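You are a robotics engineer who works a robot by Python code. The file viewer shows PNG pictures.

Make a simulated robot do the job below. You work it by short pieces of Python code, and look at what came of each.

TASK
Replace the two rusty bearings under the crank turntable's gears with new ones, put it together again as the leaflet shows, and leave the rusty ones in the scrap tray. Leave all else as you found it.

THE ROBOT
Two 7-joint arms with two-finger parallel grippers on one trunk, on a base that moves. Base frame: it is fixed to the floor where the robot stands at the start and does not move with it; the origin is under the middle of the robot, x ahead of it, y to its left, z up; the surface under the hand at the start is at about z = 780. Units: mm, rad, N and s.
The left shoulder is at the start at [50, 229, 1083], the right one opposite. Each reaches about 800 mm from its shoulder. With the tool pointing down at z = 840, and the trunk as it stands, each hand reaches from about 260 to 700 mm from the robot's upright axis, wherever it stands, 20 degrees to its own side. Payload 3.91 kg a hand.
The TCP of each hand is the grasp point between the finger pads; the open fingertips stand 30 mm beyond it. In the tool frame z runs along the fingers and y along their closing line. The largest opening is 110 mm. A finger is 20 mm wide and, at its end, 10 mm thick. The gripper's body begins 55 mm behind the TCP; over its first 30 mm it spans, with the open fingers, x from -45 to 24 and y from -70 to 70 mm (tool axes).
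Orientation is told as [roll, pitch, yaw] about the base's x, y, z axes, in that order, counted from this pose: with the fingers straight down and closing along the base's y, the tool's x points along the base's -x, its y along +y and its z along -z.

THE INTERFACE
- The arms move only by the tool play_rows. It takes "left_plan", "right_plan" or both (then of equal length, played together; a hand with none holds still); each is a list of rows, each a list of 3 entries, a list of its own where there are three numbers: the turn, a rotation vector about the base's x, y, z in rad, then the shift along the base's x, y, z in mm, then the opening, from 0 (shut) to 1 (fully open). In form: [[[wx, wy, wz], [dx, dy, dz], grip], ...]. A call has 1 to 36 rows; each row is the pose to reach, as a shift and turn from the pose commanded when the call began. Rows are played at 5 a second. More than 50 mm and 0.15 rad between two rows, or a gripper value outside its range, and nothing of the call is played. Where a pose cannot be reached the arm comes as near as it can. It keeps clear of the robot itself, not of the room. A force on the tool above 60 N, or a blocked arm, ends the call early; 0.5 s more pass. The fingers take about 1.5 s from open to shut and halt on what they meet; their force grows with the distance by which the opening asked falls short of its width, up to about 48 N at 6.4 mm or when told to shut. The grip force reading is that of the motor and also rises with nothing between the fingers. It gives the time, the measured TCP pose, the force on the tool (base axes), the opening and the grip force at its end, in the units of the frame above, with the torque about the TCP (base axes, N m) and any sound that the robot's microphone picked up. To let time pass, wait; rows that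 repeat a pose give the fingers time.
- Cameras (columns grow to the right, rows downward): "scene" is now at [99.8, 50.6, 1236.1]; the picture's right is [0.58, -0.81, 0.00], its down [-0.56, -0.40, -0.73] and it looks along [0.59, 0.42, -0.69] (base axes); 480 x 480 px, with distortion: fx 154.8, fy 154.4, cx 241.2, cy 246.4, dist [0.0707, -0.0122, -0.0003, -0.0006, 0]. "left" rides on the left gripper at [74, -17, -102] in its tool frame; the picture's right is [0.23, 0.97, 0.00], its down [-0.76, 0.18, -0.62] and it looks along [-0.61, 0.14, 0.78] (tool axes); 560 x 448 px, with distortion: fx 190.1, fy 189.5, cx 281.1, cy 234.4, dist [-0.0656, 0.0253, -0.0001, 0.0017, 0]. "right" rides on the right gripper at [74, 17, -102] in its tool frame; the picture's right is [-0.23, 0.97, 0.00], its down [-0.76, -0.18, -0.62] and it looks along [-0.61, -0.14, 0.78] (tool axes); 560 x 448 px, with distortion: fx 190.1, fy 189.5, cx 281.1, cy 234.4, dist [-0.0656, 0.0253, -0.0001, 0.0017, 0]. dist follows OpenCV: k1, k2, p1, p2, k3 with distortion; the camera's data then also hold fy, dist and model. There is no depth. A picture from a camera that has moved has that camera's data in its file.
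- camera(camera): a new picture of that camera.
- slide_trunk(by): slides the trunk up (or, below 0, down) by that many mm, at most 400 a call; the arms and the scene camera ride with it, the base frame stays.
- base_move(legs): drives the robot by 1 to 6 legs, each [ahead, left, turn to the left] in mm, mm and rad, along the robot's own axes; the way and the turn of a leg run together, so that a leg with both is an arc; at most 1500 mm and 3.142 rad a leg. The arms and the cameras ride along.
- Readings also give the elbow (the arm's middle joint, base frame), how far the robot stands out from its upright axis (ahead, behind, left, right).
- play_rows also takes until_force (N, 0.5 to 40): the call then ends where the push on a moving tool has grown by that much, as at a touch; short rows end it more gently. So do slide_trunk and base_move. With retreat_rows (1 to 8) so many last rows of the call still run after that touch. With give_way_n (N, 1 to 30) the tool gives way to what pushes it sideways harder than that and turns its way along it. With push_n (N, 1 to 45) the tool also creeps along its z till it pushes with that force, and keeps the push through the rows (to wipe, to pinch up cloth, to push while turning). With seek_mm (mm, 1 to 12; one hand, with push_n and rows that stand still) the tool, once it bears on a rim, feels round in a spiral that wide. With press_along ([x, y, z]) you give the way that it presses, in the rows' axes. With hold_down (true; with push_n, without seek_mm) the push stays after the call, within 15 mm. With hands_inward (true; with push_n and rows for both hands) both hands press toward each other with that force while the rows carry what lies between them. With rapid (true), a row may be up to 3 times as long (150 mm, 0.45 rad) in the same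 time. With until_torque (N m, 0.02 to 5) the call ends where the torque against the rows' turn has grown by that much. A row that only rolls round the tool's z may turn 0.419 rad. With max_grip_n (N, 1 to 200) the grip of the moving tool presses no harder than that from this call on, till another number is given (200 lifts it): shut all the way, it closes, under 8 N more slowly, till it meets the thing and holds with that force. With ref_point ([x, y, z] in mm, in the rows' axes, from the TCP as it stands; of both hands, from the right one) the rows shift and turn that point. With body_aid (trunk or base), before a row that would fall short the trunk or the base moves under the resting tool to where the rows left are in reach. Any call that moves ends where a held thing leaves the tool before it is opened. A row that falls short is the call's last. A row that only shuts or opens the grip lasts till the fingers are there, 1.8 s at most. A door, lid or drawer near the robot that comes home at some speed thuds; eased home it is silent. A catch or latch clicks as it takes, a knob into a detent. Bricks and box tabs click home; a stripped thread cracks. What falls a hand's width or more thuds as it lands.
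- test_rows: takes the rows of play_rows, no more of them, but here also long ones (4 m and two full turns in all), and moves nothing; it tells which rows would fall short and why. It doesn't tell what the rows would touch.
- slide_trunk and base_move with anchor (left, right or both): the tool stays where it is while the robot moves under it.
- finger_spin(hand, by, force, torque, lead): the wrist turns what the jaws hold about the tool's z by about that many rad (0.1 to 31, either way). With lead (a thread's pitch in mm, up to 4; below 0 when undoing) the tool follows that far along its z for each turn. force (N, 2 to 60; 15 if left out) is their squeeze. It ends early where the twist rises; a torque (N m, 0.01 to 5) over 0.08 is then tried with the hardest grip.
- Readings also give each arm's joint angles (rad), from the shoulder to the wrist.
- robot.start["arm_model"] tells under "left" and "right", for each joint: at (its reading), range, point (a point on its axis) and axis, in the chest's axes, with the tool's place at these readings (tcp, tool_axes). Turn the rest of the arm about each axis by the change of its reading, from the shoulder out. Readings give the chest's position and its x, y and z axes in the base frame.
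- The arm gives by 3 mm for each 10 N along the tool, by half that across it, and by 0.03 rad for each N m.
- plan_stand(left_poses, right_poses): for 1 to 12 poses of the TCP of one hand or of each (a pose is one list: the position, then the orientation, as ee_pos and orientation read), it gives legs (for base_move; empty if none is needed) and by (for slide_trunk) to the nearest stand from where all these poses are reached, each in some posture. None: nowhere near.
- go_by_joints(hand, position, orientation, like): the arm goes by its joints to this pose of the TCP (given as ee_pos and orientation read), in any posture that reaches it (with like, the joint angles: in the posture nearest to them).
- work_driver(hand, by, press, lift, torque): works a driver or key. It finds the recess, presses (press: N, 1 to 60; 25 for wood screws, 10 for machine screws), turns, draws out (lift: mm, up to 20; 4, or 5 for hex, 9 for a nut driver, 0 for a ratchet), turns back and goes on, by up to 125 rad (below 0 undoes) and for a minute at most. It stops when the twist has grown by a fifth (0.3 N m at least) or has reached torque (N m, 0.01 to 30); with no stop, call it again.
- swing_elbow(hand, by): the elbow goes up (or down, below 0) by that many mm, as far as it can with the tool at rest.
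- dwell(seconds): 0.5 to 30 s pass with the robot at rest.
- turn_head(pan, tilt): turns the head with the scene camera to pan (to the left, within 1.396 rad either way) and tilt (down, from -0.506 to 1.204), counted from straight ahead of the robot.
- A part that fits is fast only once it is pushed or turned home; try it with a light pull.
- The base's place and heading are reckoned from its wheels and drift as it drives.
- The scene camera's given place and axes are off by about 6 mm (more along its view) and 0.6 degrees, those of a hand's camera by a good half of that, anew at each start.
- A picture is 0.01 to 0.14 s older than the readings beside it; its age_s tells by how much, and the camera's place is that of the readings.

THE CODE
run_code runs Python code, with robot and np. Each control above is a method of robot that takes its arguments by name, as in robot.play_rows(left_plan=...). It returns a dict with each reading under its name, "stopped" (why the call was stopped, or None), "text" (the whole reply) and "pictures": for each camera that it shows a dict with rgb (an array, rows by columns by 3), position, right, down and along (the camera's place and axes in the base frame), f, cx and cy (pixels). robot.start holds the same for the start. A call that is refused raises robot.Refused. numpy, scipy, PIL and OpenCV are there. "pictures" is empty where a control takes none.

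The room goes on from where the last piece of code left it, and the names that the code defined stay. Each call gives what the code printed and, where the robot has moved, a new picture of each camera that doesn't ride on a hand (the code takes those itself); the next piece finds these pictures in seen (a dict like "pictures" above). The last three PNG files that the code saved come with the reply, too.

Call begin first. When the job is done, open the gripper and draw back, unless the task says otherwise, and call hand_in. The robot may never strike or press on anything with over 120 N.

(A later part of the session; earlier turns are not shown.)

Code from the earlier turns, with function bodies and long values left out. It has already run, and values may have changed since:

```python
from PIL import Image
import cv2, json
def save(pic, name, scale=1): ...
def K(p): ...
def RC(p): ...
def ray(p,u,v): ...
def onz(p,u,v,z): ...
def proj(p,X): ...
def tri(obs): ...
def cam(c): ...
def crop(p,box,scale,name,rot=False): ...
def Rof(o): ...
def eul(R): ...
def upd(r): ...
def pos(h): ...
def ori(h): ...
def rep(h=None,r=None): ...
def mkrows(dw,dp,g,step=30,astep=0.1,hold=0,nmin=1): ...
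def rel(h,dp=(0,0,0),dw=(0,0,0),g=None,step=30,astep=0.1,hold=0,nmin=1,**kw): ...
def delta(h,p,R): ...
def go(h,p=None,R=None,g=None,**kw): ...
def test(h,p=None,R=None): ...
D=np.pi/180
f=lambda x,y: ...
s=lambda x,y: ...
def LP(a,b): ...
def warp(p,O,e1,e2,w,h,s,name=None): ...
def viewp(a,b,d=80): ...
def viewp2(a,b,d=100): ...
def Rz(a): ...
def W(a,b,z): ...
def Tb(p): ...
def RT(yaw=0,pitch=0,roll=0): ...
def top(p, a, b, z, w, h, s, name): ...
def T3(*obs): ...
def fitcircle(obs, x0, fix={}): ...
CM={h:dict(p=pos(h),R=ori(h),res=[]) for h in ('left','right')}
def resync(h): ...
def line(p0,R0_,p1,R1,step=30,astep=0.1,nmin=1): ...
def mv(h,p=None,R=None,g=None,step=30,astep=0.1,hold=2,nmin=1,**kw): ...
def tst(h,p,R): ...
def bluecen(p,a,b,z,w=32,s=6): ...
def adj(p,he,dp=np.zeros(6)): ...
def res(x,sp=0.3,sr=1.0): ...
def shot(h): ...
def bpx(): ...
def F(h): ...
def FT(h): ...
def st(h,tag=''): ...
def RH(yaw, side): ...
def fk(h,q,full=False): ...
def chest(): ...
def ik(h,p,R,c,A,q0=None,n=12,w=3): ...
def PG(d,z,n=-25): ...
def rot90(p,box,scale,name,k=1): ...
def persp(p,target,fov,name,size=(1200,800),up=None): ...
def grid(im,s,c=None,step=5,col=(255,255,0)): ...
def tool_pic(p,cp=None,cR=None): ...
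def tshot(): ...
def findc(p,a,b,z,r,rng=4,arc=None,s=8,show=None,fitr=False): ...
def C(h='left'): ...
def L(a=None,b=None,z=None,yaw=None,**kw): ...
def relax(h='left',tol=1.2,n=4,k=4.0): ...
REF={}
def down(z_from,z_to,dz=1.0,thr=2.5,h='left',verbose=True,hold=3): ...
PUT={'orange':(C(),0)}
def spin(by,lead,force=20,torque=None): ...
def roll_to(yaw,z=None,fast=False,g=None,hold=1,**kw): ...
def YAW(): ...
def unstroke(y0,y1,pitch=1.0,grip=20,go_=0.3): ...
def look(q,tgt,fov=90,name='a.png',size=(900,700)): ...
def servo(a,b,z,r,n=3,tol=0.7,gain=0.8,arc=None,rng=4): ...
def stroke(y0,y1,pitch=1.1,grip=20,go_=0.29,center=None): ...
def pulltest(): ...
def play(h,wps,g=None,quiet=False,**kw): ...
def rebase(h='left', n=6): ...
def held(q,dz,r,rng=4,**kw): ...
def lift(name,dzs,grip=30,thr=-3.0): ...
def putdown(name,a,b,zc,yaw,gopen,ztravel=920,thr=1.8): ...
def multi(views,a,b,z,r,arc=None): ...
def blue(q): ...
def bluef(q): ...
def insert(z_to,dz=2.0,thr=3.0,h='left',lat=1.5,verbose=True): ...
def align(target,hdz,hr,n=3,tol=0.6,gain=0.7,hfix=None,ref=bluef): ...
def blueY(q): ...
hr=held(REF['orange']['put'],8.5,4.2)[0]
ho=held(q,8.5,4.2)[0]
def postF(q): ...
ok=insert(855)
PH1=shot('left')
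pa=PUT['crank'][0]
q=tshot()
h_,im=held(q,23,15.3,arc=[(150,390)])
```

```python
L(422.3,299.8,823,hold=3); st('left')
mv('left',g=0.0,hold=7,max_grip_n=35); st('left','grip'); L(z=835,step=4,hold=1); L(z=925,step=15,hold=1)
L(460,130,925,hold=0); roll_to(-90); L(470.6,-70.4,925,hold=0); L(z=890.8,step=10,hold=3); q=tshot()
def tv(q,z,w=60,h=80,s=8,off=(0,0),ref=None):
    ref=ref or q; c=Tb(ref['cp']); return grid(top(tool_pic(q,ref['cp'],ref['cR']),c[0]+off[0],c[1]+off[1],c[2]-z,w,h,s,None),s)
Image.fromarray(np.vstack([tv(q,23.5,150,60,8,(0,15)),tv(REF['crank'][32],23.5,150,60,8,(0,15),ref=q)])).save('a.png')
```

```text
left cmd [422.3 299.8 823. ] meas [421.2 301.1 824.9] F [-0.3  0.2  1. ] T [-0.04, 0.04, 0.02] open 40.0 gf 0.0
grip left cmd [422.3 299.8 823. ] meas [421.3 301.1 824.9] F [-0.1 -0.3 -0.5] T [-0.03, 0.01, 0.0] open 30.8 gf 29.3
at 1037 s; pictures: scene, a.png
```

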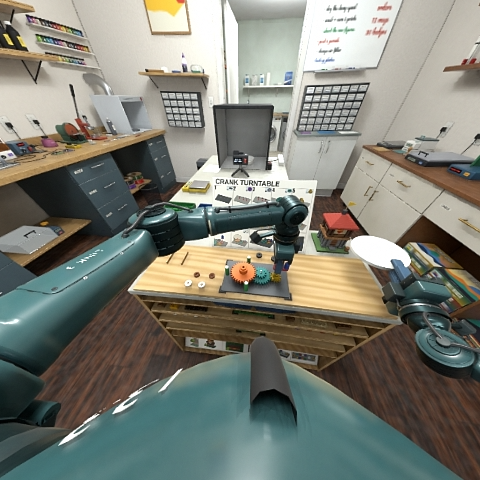

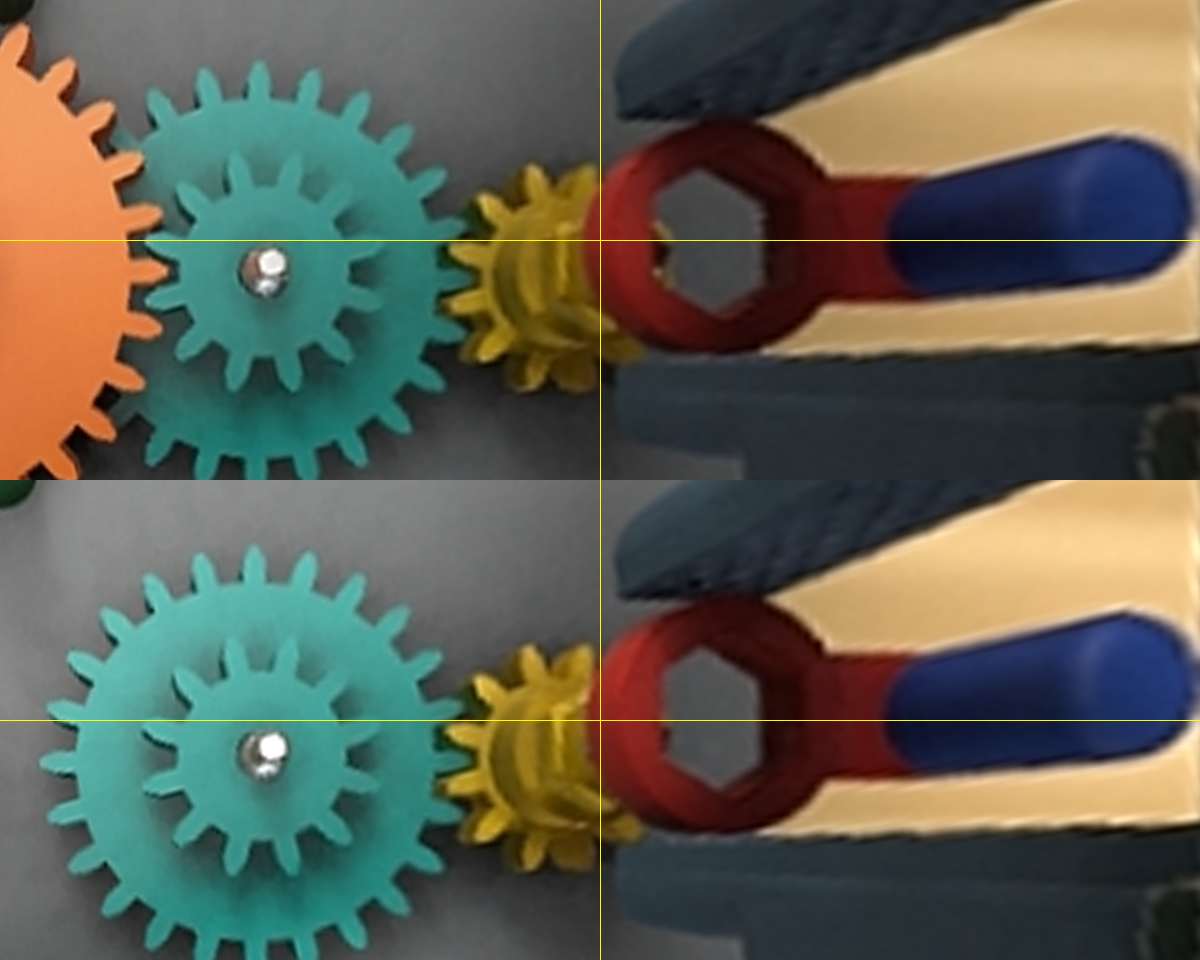

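```python
def tmatch(q,qref,a,b,z,w=34,rng=6,s=6):
    T_=cv2.cvtColor(top(qref,a,b,z,w,w,s,None),cv2.COLOR_RGB2GRAY).astype(np.float32); I=cv2.cvtColor(top(q,a,b,z,w+2*rng,w+2*rng,s,None),cv2.COLOR_RGB2GRAY).astype(np.float32)
    hp=lambda x: cv2.GaussianBlur(x,(0,0),2)-cv2.GaussianBlur(x,(0,0),12)
    m=cv2.matchTemplate(hp(I),hp(T_),cv2.TM_CCOEFF_NORMED); _,mx,_,(x,y)=cv2.minMaxLoc(m)
    return np.array([-(y/s-rng),-(x/s-rng)]),mx   # apparent shift of the feature in (a,b)
def rel_err(q,qref,*abz,**kw):
    d,mx=tmatch(q,qref,*abz,**kw); return d-(Tb(q['cp'])-Tb(qref['cp']))[:2],mx   # how far the tool must move to stand as in qref
for k in (2,5,9,14): print(k,rel_err(REF['crank'][k],REF['crank'][0],470,-16.5,828))
L(z=871,step=5,hold=3)
for i in range(4):
    q=tshot(); d,mx=rel_err(q,REF['crank'][0],470,-16.5,828); print(C(),d,mx)
    if np.linalg.norm(d)<0.5 or i==3: break
    L(C()[0]+0.6*d[0],C()[1]+0.6*d[1],hold=3)
ok=insert(854,dz=1.5); print(ok)
look(tshot(),(470,-70,C()[2]-25),80);
```

```text
2 (array([-0., -0.]), 0.9787581562995911)
5 (array([-0.2, -0. ]), 0.9794643521308899)
9 (array([-0.2, -0.5]), 0.9641894698143005)
14 (array([ 0.8, -1.3]), 0.9736881852149963)
[470.6 -70.4 871. ] [ 0.2 -1.7] 0.9219896793365479
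[470.7 -71.4 871. ] [ 1.3 -1.7] 0.924069881439209
[471.5 -72.4 871. ] [ 0.2 -0.7] 0.912870466709137
[471.6 -72.8 871. ] [-0.3  0.7] 0.8837546110153198
 cmd [471.6 -72.8 869.5] meas [472.5 -71.1 869.2] F [ 0.3 -0.2  0.7] T [0.04, 0.02, 0.0]
 cmd [471.6 -72.8 868. ] meas [472.1 -72.5 868.4] F [-1.1  0.7 -0.3] T [0.04, -0.01, 0.02]
 cmd [471.6 -72.8 866.5] meas [471.8 -72.7 868.3] F [-0.2 -0.2  2. ] T [0.03, 0.03, 0.01]
 cmd [471.6 -72.8 865. ] meas [471.8 -72.7 868.3] F [0.8 0.3 6.4] T [0.03, 0.04, 0.01]
False
at 1045 s; pictures: scene, a.png
```

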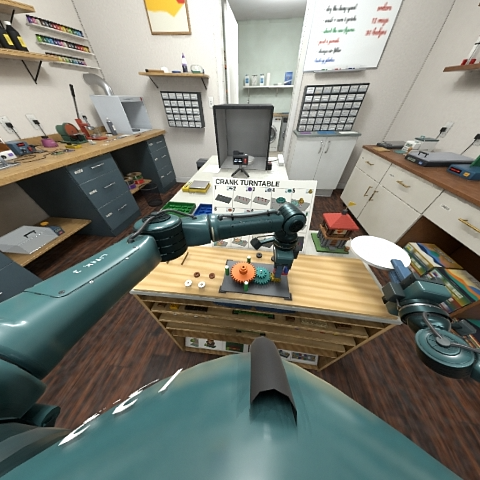

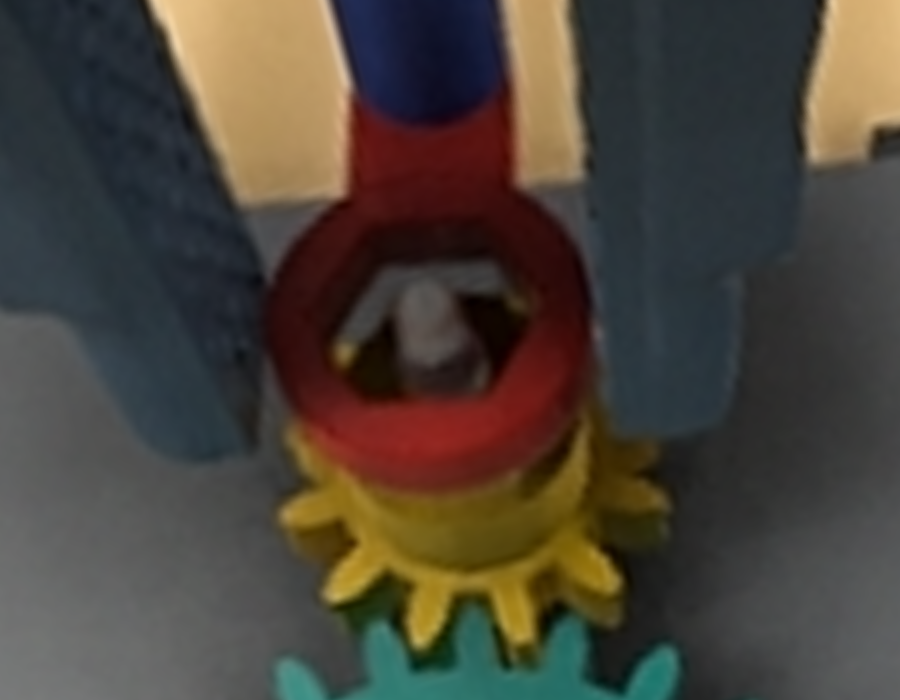

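```python
print(rel_err(tshot(),REF['crank'][0],470,-16.5,828))
L(z=868,hold=2); L(471.3,-70.8,868,hold=3); q=tshot(); print(rel_err(q,REF['crank'][0],470,-16.5,828)); i0=look(q,(470,-70,C()[2]-27),50,None,(600,600))
ok=insert(854,dz=1.5); print(ok)
i1=look(tshot(),(470,-70,C()[2]-27),50,None,(600,600)); Image.fromarray(np.hstack([i0,i1])).save('a.png')
```

```text
(array([-0.3,  1.4]), 0.864993155002594)
(array([ 1. , -0.6]), 0.8931549191474915)
 cmd [471.3 -71.1 866.5] meas [470.6 -69.2 869.2] F [ 0.8 -0.8  5. ] T [-0.03, 0.01, 0.01]
False
at 1047 s; pictures: scene, a.png
```

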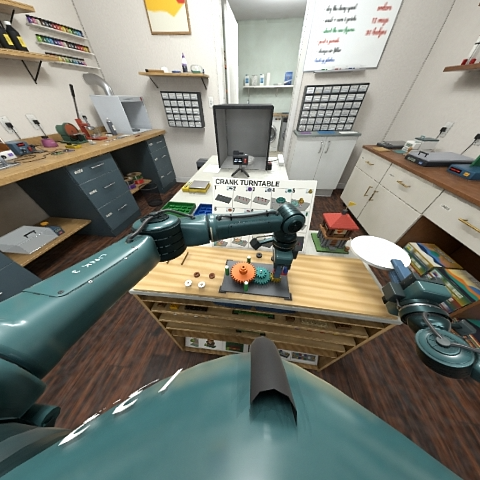

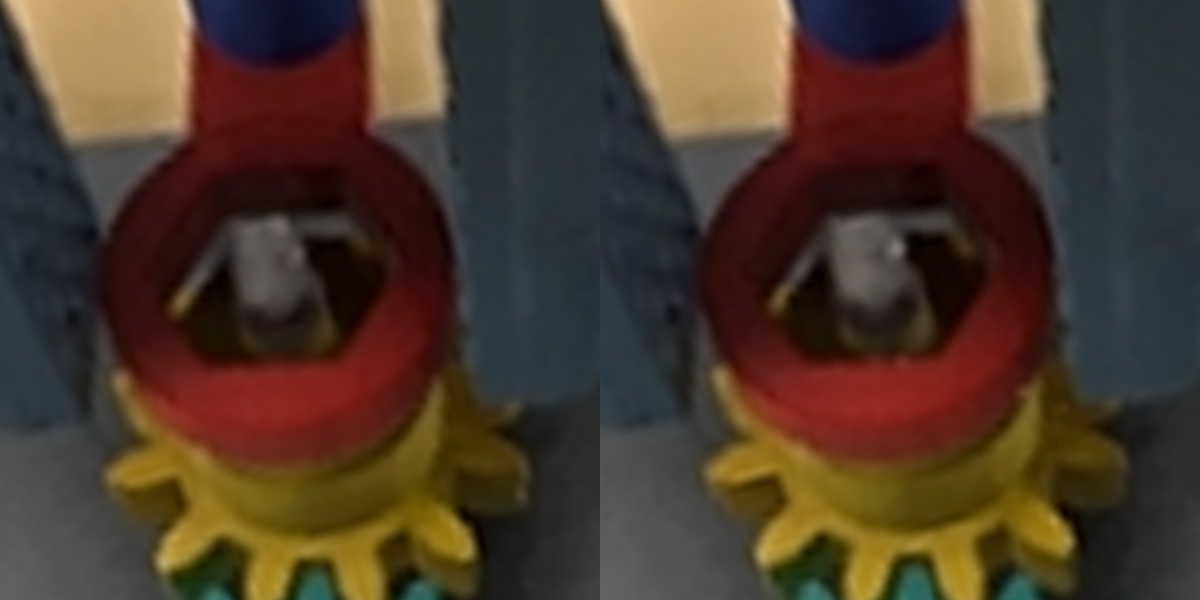

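```python
q=tshot()
def tl(x,ref,fov=45,dz=27,size=(450,520)):
    c=Tb(ref['cp']); return grid(look(dict(tool_pic(x,ref['cp'],ref['cR']),cR=ref['cR']),(c[0],c[1],c[2]-dz),fov,None,size),1)
gam=lambda im:(255*(im/255.)**0.6).astype(np.uint8)
Image.fromarray(gam(np.hstack([tl(x,q,dz=32) for x in (REF['crank'][5],REF['crank'][9],q)]))).save('a.png')
print(rel_err(q,REF['crank'][0],470,-16.5,828),rel_err(q,REF['crank'][9],470,-16.5,828))
```

```text
(array([ 0.8, -0.7]), 0.9092749953269958) (array([ 1. , -0.2]), 0.9022170901298523)
at 1047 s; pictures: a.png
```

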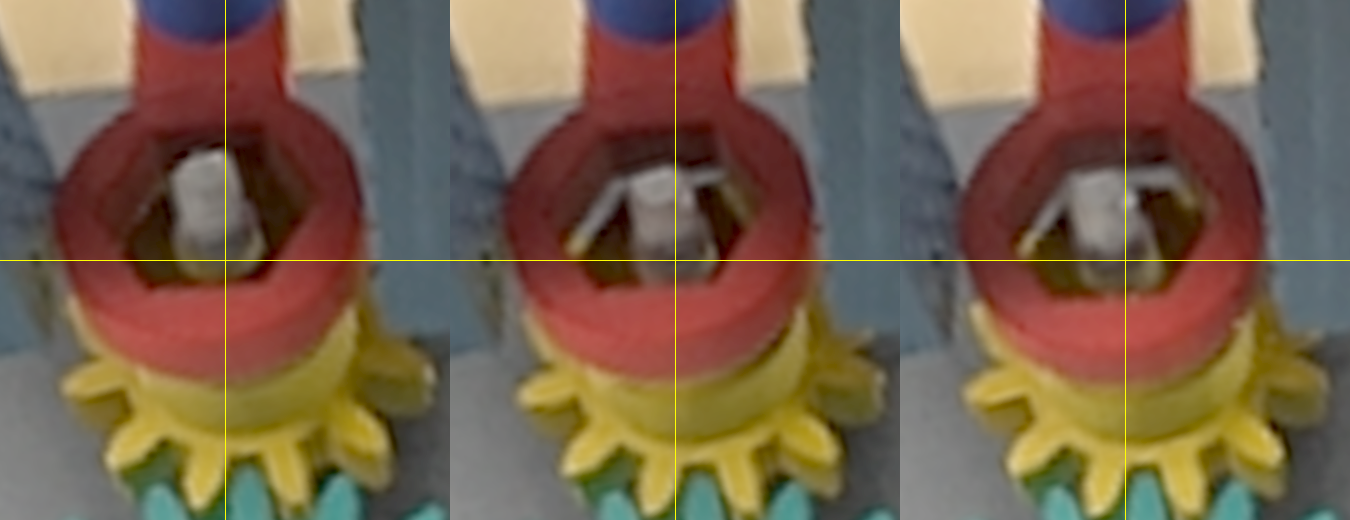

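```python
def wiggle(cen,rads=(0.0,0.6,1.2),h='left',n=8,thr=1.3,yawamp=0,R=None):
    z=C(h)[2]; R=CM[h]['R'] if R is None else R
    for r_ in rads:
        for i in range(1 if r_==0 else n):
            t=2*np.pi*i/n
            mv(h,W(cen[0]+r_*np.cos(t),cen[1]+r_*np.sin(t),z),Rz(yawamp*D*np.sin(2*t))@R,hold=3); f_=FT(h)
            print('  w',C(h),'meas',Tb(pos(h)),f_)
            if f_[2]<thr: return True
    return False
ok=wiggle((472.2,-71.5),(0,0.7,1.3)); print(ok)
```

```text
w [472.2 -71.5 866.5] meas [471.2 -69.7 869.2] [-1.2  0.6  4.7]
  w [472.9 -71.5 866.5] meas [472.  -70.4 868.7] [-1.6  0.   3. ]
  w [472.7 -71.  866.5] meas [471.8 -70.4 868.7] [-0.5  0.   2.5]
  w [472.2 -70.8 866.5] meas [471.8 -70.4 868.7] [ 0.6 -0.4  2.9]
  w [471.7 -71.  866.5] meas [471.8 -70.4 868.7] [-0.5 -0.1  2.9]
  w [471.5 -71.5 866.5] meas [471.8 -70.7 868.7] [0.2 1.4 3.5]
  w [471.7 -72.  866.5] meas [471.9 -72.4 868. ] [-1.1  1.4  4.6]
  w [472.2 -72.2 866.5] meas [471.8 -72.5 868. ] [-0.3  0.4  5. ]
  w [472.7 -72.  866.5] meas [472.2 -72.4 867.9] [-1.7  1.   5.1]
  w [473.5 -71.5 866.5] meas [472.4 -72.4 868. ] [-0.9 -0.1  3.2]
  w [473.1 -70.6 866.5] meas [473.  -71.4 869.3] [-1.3 -1.   4.1]
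  w [472.2 -70.2 866.5] meas [472.3 -70.7 867.6] [-0.5 -0.5  2.5]
  w [471.3 -70.6 866.5] meas [472.2 -70.8 867.6] [ 0.1 -0.7  3.3]
  w [470.9 -71.5 866.5] meas [471.1 -71.4 869.5] [0.6 0.4 2.5]
  w [471.3 -72.4 866.5] meas [470.9 -71.5 869.5] [0.7 0.3 3. ]
  w [472.2 -72.8 866.5] meas [471.5 -72.2 869. ] [-0.6  0.5  3.2]
  w [473.1 -72.4 866.5] meas [471.5 -72.3 869. ] [0.2 0.8 3.5]
False
at 1063 s; pictures: scene
```

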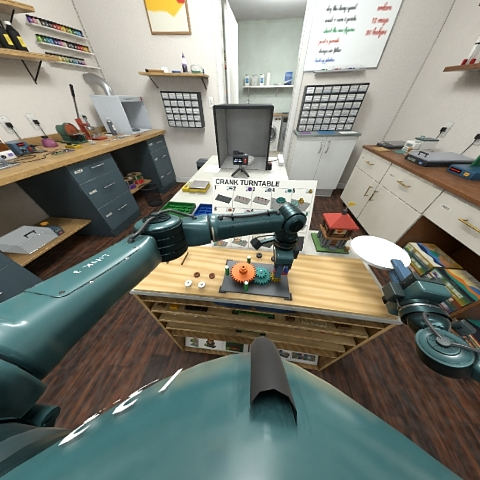

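```python
qc=tshot(); L(472,-71.5,871,hold=3); q=tshot()
ims=[]
for x in (REF['crank'][9],qc,q):
    c=Tb(x['cp']); ims.append(np.vstack([grid(top(x,c[0],c[1]-6,c[2]-24,48,36,10,None),10),grid(top(x,c[0],c[1]+6,817,48,48,10,None),10)]))
Image.fromarray(gam(np.hstack(ims))).save('a.png')
print(rel_err(qc,REF['crank'][0],470,-16.5,828),rel_err(q,REF['crank'][0],470,-16.5,828))
```

```text
(array([-0.3,  1. ]), 0.8781593441963196) (array([ 0.6, -0.2]), 0.8967163562774658)
at 1064 s; pictures: scene, a.png
```

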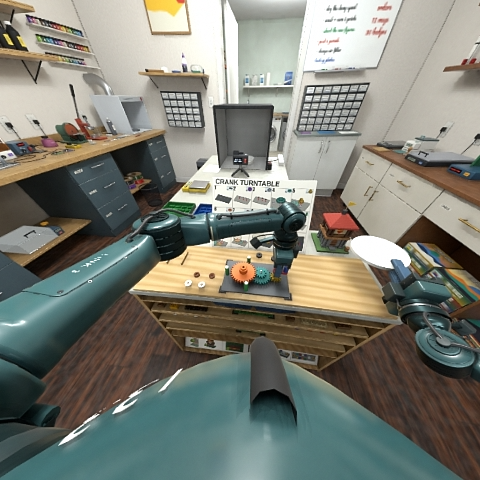

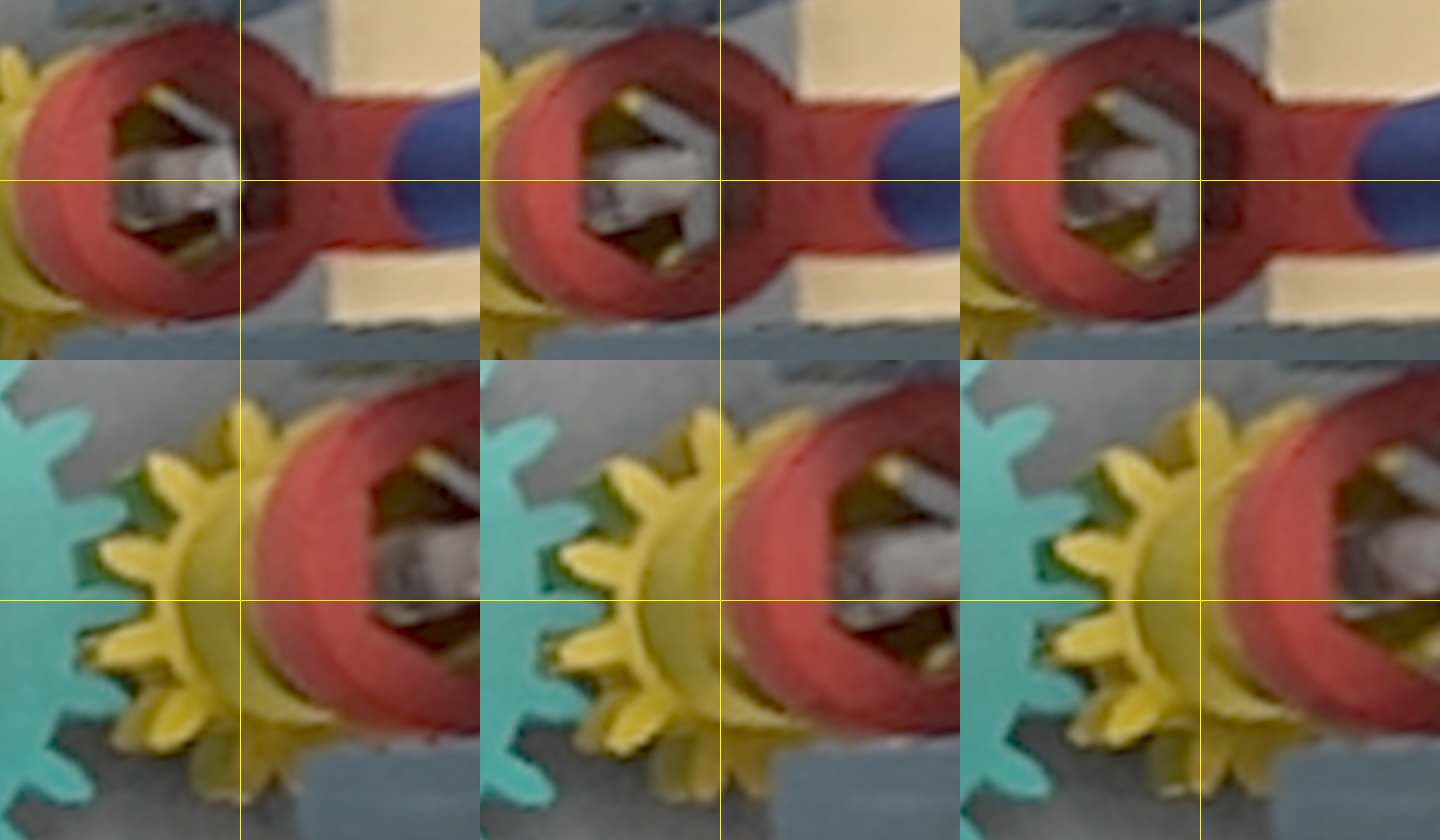

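```python
mv('left',g=0.0,hold=3,max_grip_n=200); ims=[]
for b in (-70.6,-69.8,-69.0,-68.2):
    L(472,b,870.5,hold=2); L(z=868,hold=2); L(z=866.3,hold=3); st('left'); x=tshot(); print(rel_err(x,REF['crank'][0],470,-16.5,828))
    c=C(); ims.append(grid(top(x,c[0],c[1],c[2]-26,36,40,10,None),10))
    if F('left')[2]<1.3: break
Image.fromarray(gam(np.hstack(ims))).save('a.png')
```

```text
left cmd [472.  -70.6 866.3] meas [470.7 -70.  868.5] F [ 0.6  0.9 -0.4] T [0.01, -0.01, 0.01] open 30.5 gf 46.9
(array([ 0.6, -1.1]), 0.9149360656738281)
at 1067 s; pictures: scene, a.png
```

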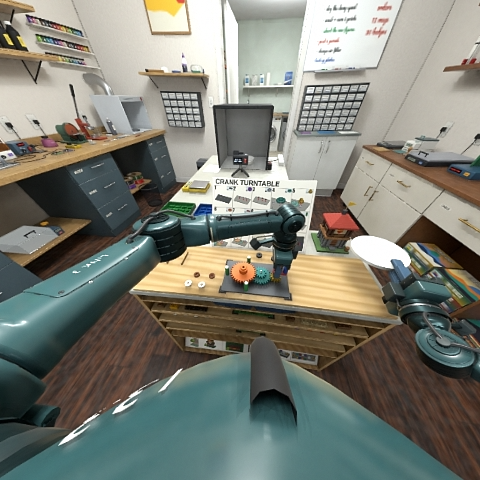

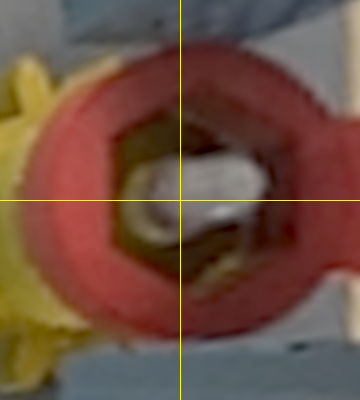

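```python
ok=insert(854,dz=1.5,thr=4); print(ok)
look(tshot(),(470,-70,C()[2]-25),70);
```

```text
cmd [472.  -70.6 864.8] meas [471.1 -68.  867.2] F [-0.1  1.   0.2] T [-0.02, 0.0, -0.01]
 cmd [472.  -70.6 863.3] meas [471.3 -69.  863.9] F [ 0.4 -0.3 -1.2] T [0.01, -0.01, -0.02]
 cmd [472.  -70.6 861.8] meas [471.2 -69.6 862.3] F [ 0.4  0.  -0.5] T [-0.04, -0.01, 0.0]
 cmd [472.  -70.6 860.3] meas [471.7 -68.5 862.1] F [-0.1 -0.3  0.4] T [-0.0, -0.02, 0.03]
 cmd [472.  -70.6 858.8] meas [472.3 -70.6 861.3] F [0.6 0.7 3.1] T [0.01, -0.0, 0.0]
 cmd [472.  -70.6 857.3] meas [472.3 -70.6 861.2] F [ 0.1 -0.2  4.3] T [-0.01, 0.01, -0.01]
False
at 1072 s; pictures: scene, a.png
```

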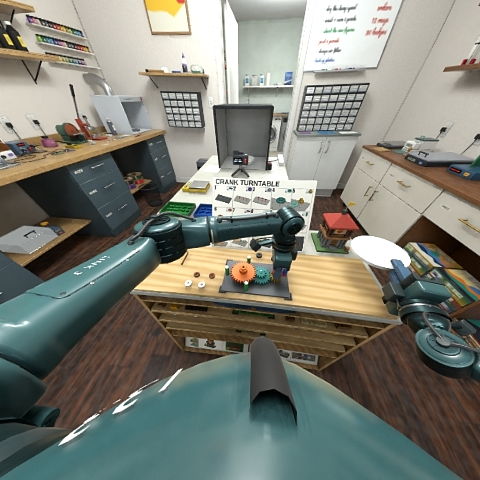

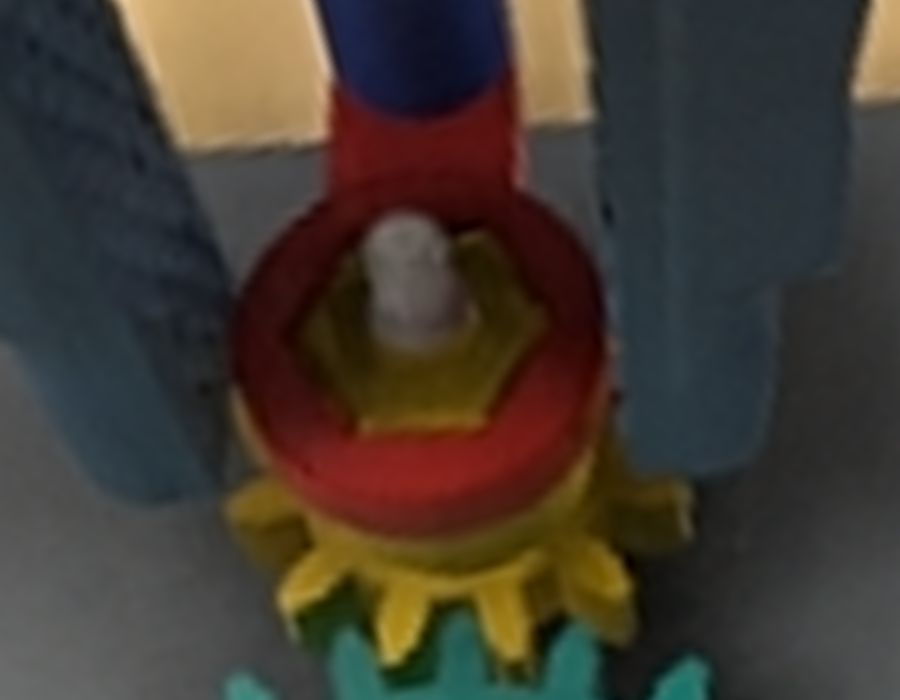

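```python
L(z=859.5,hold=2); mv('left',g=0.37,hold=4); qk=tshot(); L(z=915,step=12,hold=0); L(450,130,915,hold=0); roll_to(0,fast=True)
def getwasher(a,b):
    L(a,b,915,g=0.3,hold=0); L(z=845,step=14); q=servo(a,b,801.5,11.8,n=2,gain=0.6); L(z=827.3,step=5,hold=3); q=servo(a,b,801.5,11.8,n=2,gain=0.6,tol=1.0); st('left')
    mv('left',g=0.0,hold=7,max_grip_n=14); st('left','grip'); zg=Tb(pos('left'))[2]; L(z=838,step=3,hold=1); L(z=915,step=14,hold=1); q=tshot(); h_=held(q,zg-801.5,11.8,fitr=True)[0]; print('held',h_,zg); return h_,zg-801.5
hw,dw=getwasher(414.5,190)
L(470,-16.5,915,hold=0); L(z=877,step=10,hold=3); q=tshot()
for k in (0,3,6,10,16): 
    x=REF['wT'][k]; c=Tb(x['cp']); print(k,held(x,27.5,11.8)[0],postF(x)-c[:2]-held(x,27.5,11.8)[0][:2])
print(postF(q)-C()[:2]-hw[:2])
Image.fromarray(np.hstack([look(q,(470,-16.5,840),60,None,(600,600)),look(qk,(471,-70.5,835),60,None,(600,600))])).save('a.png')
```

```text
servo cmd [414.5 190.  845. ] err [-1.8 -1.3]
servo cmd [413.4 189.2 845. ] err [-0.5  0.1]
servo cmd [413.4 189.2 827.3] err [-0.4 -0.5]
 left cmd [413.4 189.2 827.3] meas [415.2 190.2 826.3] F [ 0.5 -0.7 -0.7] T [-0.01, 0.0, 0.0] open 32.5 gf 0.0
grip left cmd [413.4 189.2 827.3] meas [415.  190.1 826.4] F [-0.5 -0.3 -0.9] T [-0.01, 0.03, -0.04] open 23.3 gf 11.4
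held [-1.1  0.6 11.6] 826.4
0 [ 1.1  0.8 11.8] [-58.5  45. ]
3 [ 1.1  0.8 11.8] [-57.7  44.3]
6 [ 1.1  0.8 11.8] [-57.7  44.5]
10 [ 1.1  0.8 11.8] [-57.9  44.2]
16 [ 1.1  0.8 11.8] [-58.8  44.1]
[-57.6  43.3]
at 1093 s; pictures: scene, a.png
```

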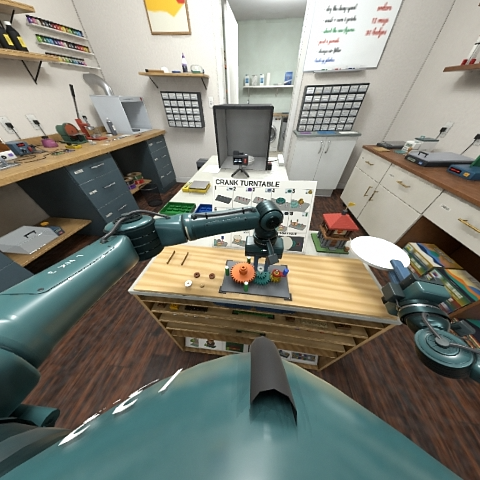

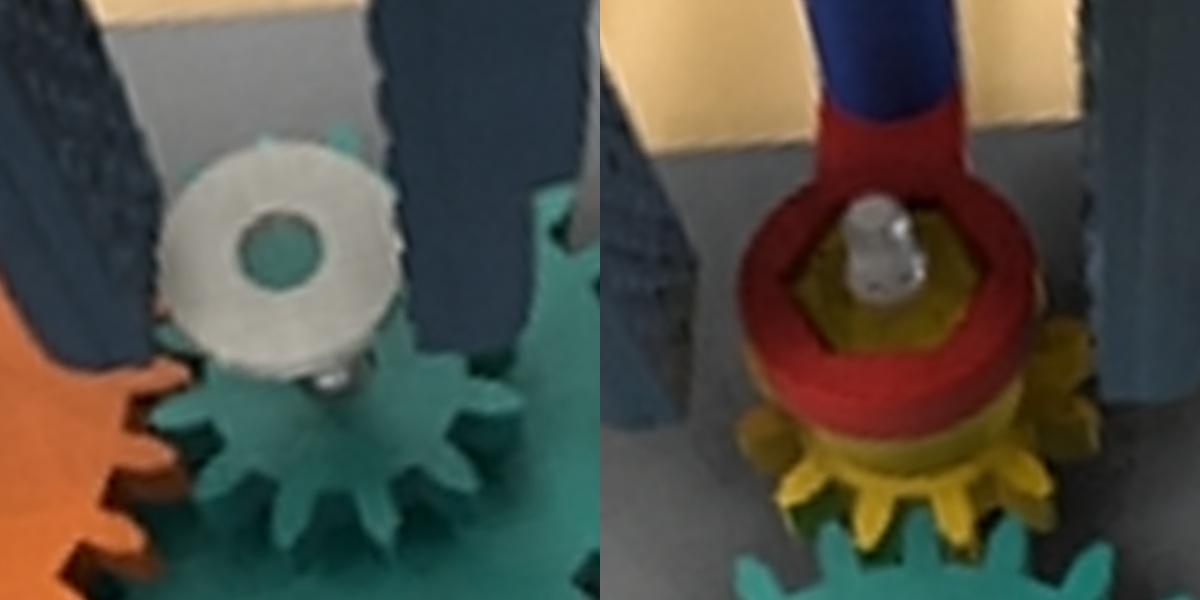

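```python
L(469.7,-17.2,871,step=4,hold=3); q=tshot(); print(postF(q)-C()[:2]-hw[:2]); i0=look(q,(470,-16.5,842),36,None,(600,600))
ok=insert(866,dz=1.25,thr=1.5); q=tshot(); i1=look(q,(470,-16.5,838),36,None,(600,600)); Image.fromarray(np.hstack([i0,i1])).save('a.png')
```

```text
[-56.9  44.9]
 cmd [469.7 -17.2 869.8] meas [469.1 -16.1 870.7] F [ 0.1 -0.4  0.3] T [0.01, 0.01, 0.01]
 cmd [469.7 -17.2 868.5] meas [469.9 -15.9 870.6] F [-0.4  1.   0.4] T [0.0, 0.02, 0.0]
 cmd [469.7 -17.2 867.2] meas [470.4 -15.9 870. ] F [1.  0.2 0. ] T [0.02, 0.03, -0.01]
 cmd [469.7 -17.2 866. ] meas [469.7 -16.2 866.6] F [0.3 0.3 0.1] T [-0.03, 0.03, -0.01]
at 1097 s; pictures: scene, a.png
```

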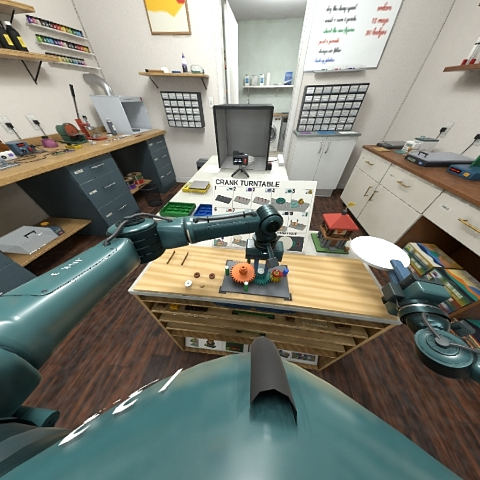

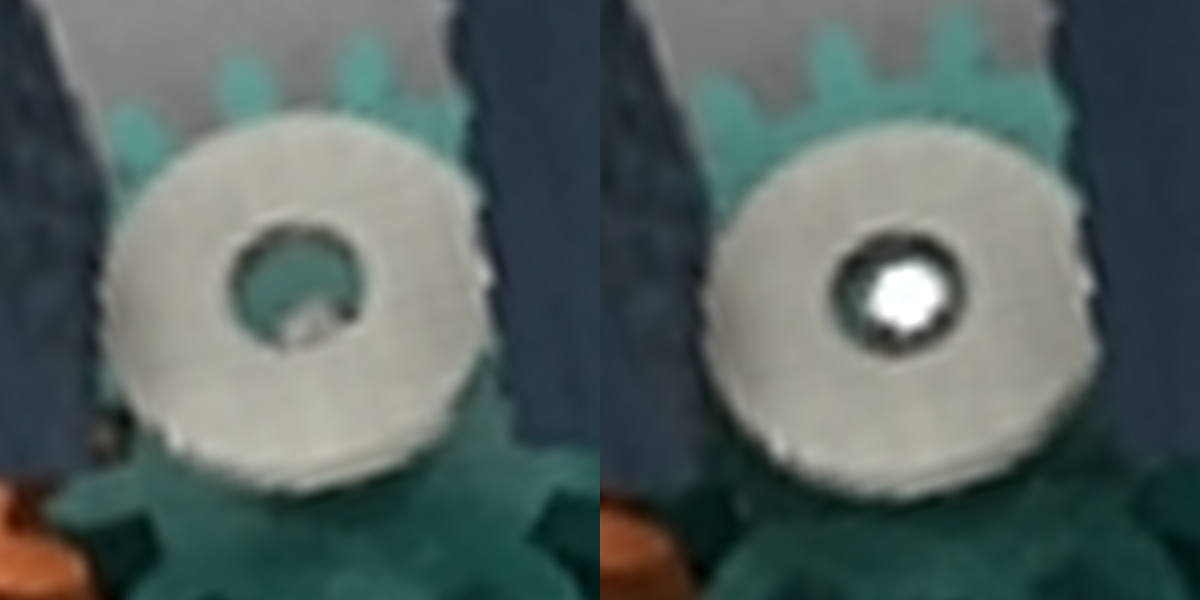

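```python
L(469.7,-17.5,hold=1); ok=insert(852,dz=1.25,thr=2.0); q=tshot(); i0=look(q,(470,-16.5,832),45,None,(600,600))
```

```text
cmd [469.7 -17.5 864.8] meas [470.  -16.8 864.9] F [ 0.  -0.4 -0.1] T [0.04, -0.03, 0.0]
 cmd [469.7 -17.5 863.5] meas [467.9 -17.6 864.7] F [0.7 0.5 0.4] T [-0.02, 0.0, -0.02]
 cmd [469.7 -17.5 862.2] meas [469.1 -16.4 863.4] F [-0.4 -0.1 -0.9] T [0.0, 0.01, -0.03]
 cmd [469.7 -17.5 861. ] meas [468.8 -18.  862.6] F [-0.3  0.1  0.2] T [-0.01, -0.01, -0.01]
 cmd [469.7 -17.5 859.8] meas [470.2 -17.6 859.4] F [-0.   0.4 -0.7] T [-0.03, -0.0, 0.01]
 cmd [469.7 -17.5 858.5] meas [470.7 -17.1 858.8] F [-0.   0.7 -0.1] T [-0.02, -0.01, 0.03]
 cmd [469.7 -17.5 857.2] meas [470.1 -16.  858. ] F [ 0.   0.1 -0.3] T [-0.01, 0.0, 0.0]
 cmd [469.7 -17.5 856. ] meas [470.1 -16.6 856.5] F [1.  0.9 0.1] T [0.0, -0.04, -0.03]
 cmd [469.7 -17.5 854.8] meas [470.1 -16.6 856.3] F [-0.3 -0.5  0.1] T [0.0, 0.0, 0.0]
 cmd [469.7 -17.5 853.5] meas [470.4 -17.1 857.3] F [-0.3  0.3  3.9] T [-0.02, -0.01, -0.03]
at 1107 s; pictures: scene
```

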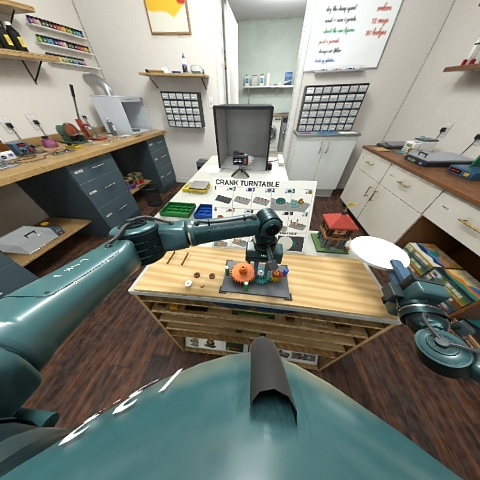

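```python
Image.fromarray(np.hstack([i0,look(REF['wT'][0],(470,-16.5,832),45,None,(600,600))])).save('a.png')
```

```text
at 1107 s; pictures: a.png
```

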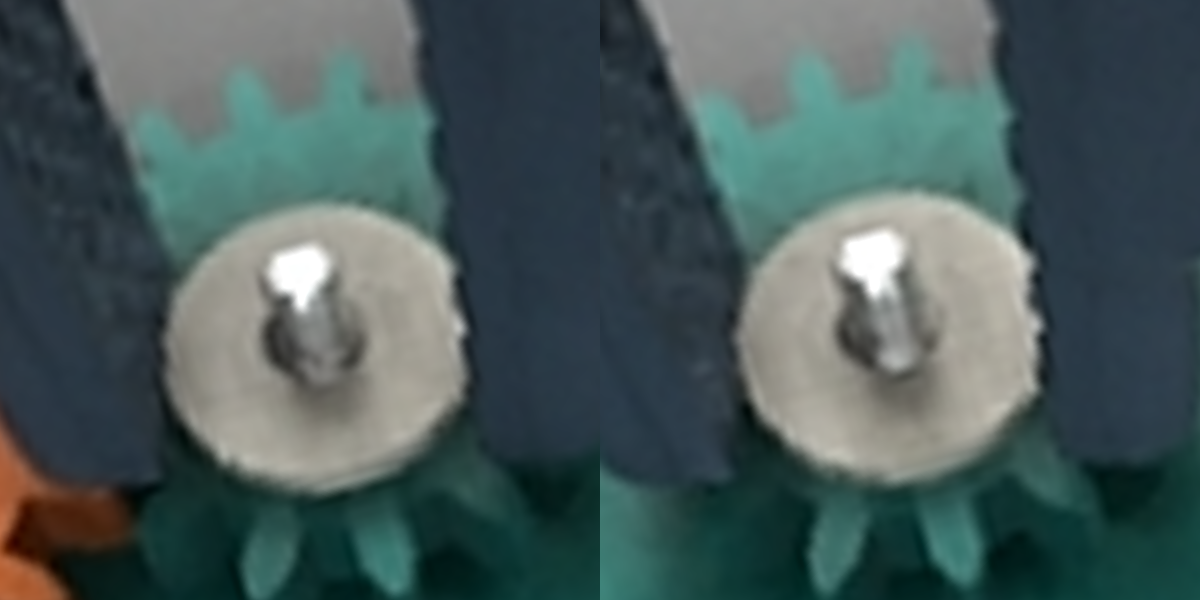

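```python
L(z=855.5,hold=2); mv('left',g=0.28,hold=4); L(z=880,step=8,hold=1); qk=tshot(); L(z=915,step=12,hold=0)
hw,dw=getwasher(414.5,240)
L(450,130,915,hold=0); roll_to(-90); L(471,-70.3,915,hold=0); L(z=881,step=8,hold=3); q=tshot()
h_=held(q,27,11.8,fitr=True)[0]; hr=held(REF['wY'][6],28.3,11.8,fitr=True)[0]; print(h_,hr)
for k in (0,3,6,10): print(k,rel_err(q,REF['wY'][k],470,-16.5,817,w=70))
Image.fromarray(np.hstack([look(q,(471,-70.5,850),45,None,(600,600)),look(qk,(470,-16.5,830),60,None,(600,600))])).save('a.png')
```

```text
servo cmd [414.5 240.  845. ] err [-0.3 -0.7]
servo cmd [414.3 239.6 845. ] err [-0.4 -0.7]
servo cmd [414.1 239.1 827.3] err [-1.3  0.8]
servo cmd [413.3 239.6 827.3] err [0.4 0.1]
 left cmd [413.3 239.6 827.3] meas [412.9 239.3 829.6] F [-0.2 -0.5 -0.4] T [0.0, 0.0, 0.01] open 33.3 gf 0.1
grip left cmd [413.3 239.6 827.3] meas [413.  239.3 829.5] F [0.5 0.4 1. ] T [-0.01, 0.0, 0.01] open 21.6 gf 12.5
held [ 1.5  0.8 11.6] 829.5
[ 0.2 -0.5 12.4] [ 0.9  0.9 10.7]
0 (array([-1. ,  0.5]), 0.4707118272781372)
3 (array([-0.9,  0.4]), 0.475378155708313)
6 (array([-1. ,  1.5]), 0.4652538597583771)
10 (array([-0.7,  0.7]), 0.4788428246974945)
at 1133 s; pictures: scene, a.png
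```

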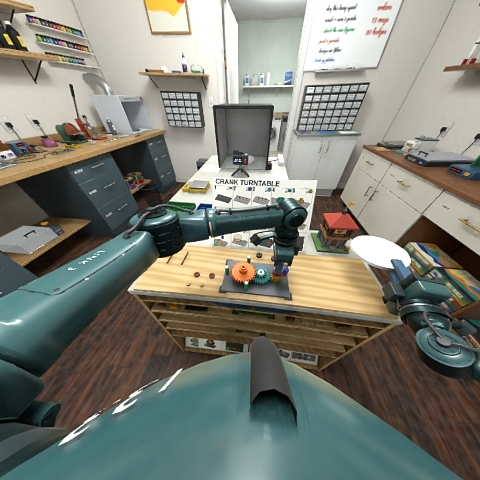

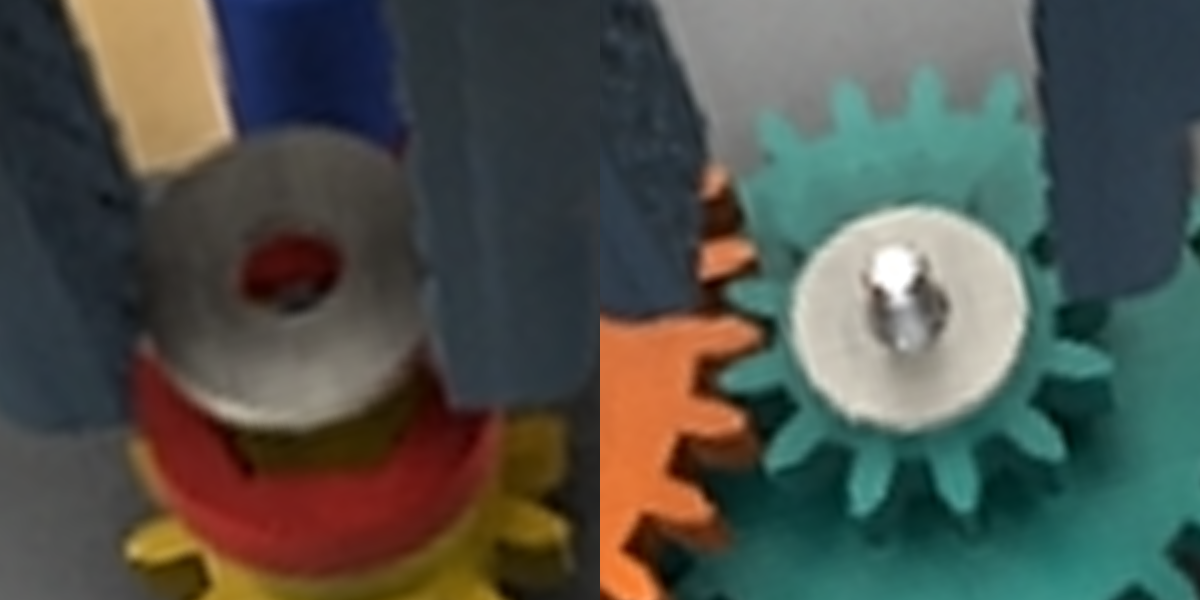

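```python
L(470.3,-69.8,880,hold=3); q=tshot(); print(rel_err(q,REF['wY'][3],470,-16.5,817,w=70))
ok=insert(875,dz=1.25,thr=1.5); q=tshot(); i0=look(q,(471,-70.5,847),36,None,(600,600))
if ok:
    ok=insert(860,dz=1.25,thr=2.0)
q=tshot(); i1=look(q,(471,-70.5,840),45,None,(600,600)); Image.fromarray(gam(np.hstack([i0,i1]))).save('a.png')
```

```text
(array([-0.8, -0.5]), 0.46201562881469727)
 cmd [470.3 -69.8 878.8] meas [472.3 -69.6 881.5] F [-0.2  0.  -0.3] T [0.02, 0.01, 0.01]
 cmd [470.3 -69.8 877.5] meas [471.4 -70.3 879.1] F [-0.4 -0.4  0. ] T [0.01, -0.0, -0.01]
 cmd [470.3 -69.8 876.2] meas [470.5 -69.1 879.4] F [-0.3  0.4  0.5] T [-0.02, -0.01, 0.03]
 cmd [470.3 -69.8 875. ] meas [470.9 -68.9 877.8] F [ 0.3 -0.6  0.3] T [-0.01, -0.03, -0.04]
 cmd [470.3 -69.8 873.8] meas [472.  -70.  875.8] F [ 0.6 -0.1  0. ] T [-0.01, 0.01, 0.01]
 cmd [470.3 -69.8 872.5] meas [470.4 -68.8 874. ] F [ 0.5 -0.1  0.1] T [-0.01, 0.01, -0.01]
 cmd [470.3 -69.8 871.2] meas [470.4 -67.4 874.3] F [-0.5  0.2  0.2] T [-0.04, -0.0, -0.01]
 cmd [470.3 -69.8 870. ] meas [469.8 -67.7 873.3] F [ 0.1 -0.   0.1] T [0.01, -0.0, 0.01]
 cmd [470.3 -69.8 868.8] meas [470.1 -69.1 871.1] F [-0.4 -0.5  0.6] T [0.0, 0.01, 0.0]
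 cmd [470.3 -69.8 867.5] meas [470.6 -69.4 869.7] F [0.  0.2 0.1] T [-0.01, 0.01, 0.0]
 cmd [470.3 -69.8 866.2] meas [470.7 -69.6 869.3] F [ 0.8 -0.1  1.4] T [-0.01, -0.04, 0.0]
 cmd [470.3 -69.8 865. ] meas [470.4 -69.7 870.4] F [2.1 0.2 3.9] T [-0.0, -0.1, 0.02]
at 1144 s; pictures: scene, a.png
```

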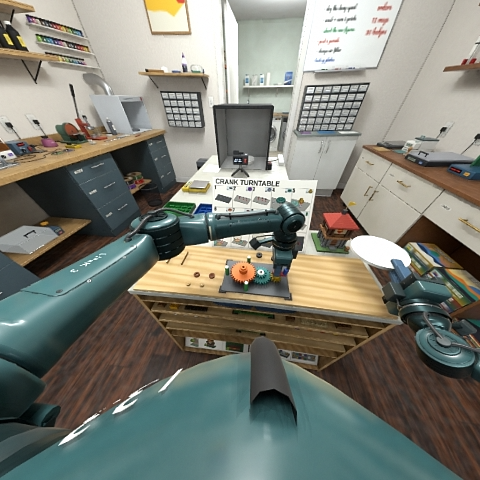

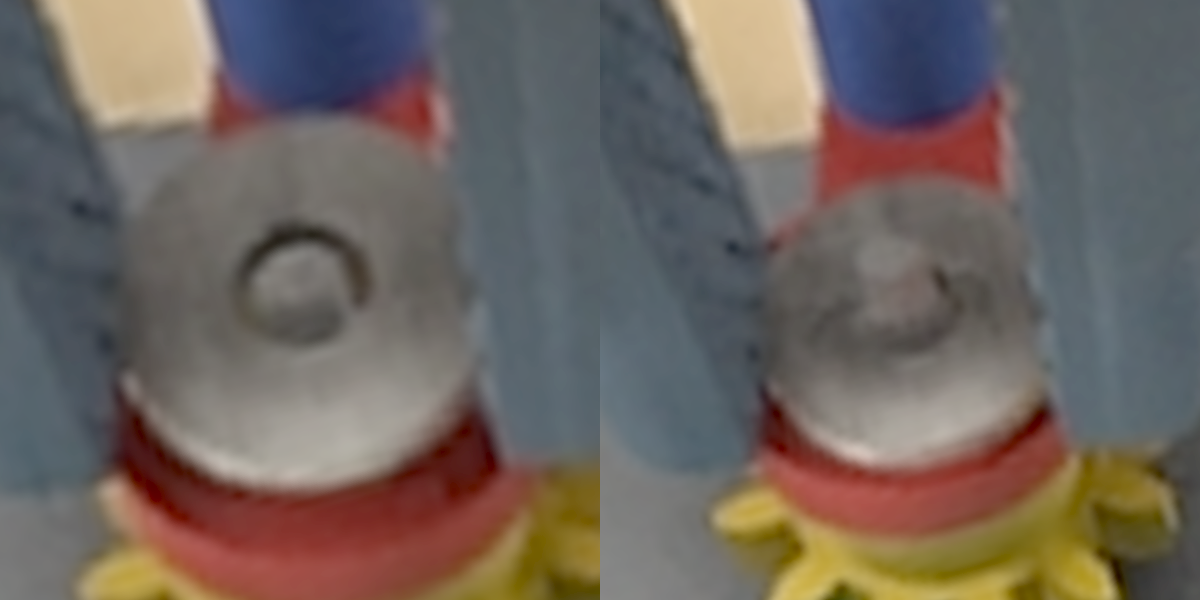

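```python
L(471.1,-69.8,865,hold=3); st('left')
if F('left')[2]>1.5: ok=wiggle((471.1,-69.8),(0.6,1.2),n=6,thr=1.0); print(ok)
ok=insert(860,dz=1.0,thr=2.0)
q=tshot(); Image.fromarray(gam(np.hstack([look(q,(471,-70.5,840),45,None,(600,600)),look(REF['wY'][0],(471,-70.5,840),45,None,(600,600))]))).save('a.png')
```

```text
left cmd [471.1 -69.8 865. ] meas [470.5 -69.5 866.9] F [ 0.2 -1.8 -0.1] T [0.0, 0.01, -0.03] open 21.6 gf 12.8
 cmd [471.1 -70.1 864. ] meas [471.8 -69.3 866.8] F [-0.6  0.1  1. ] T [-0.02, -0.02, -0.02]
 cmd [471.1 -70.1 863. ] meas [471.8 -69.3 866.8] F [ 1.5 -0.3  2.6] T [0.02, -0.02, -0.01]
at 1147 s; pictures: scene, a.png
```

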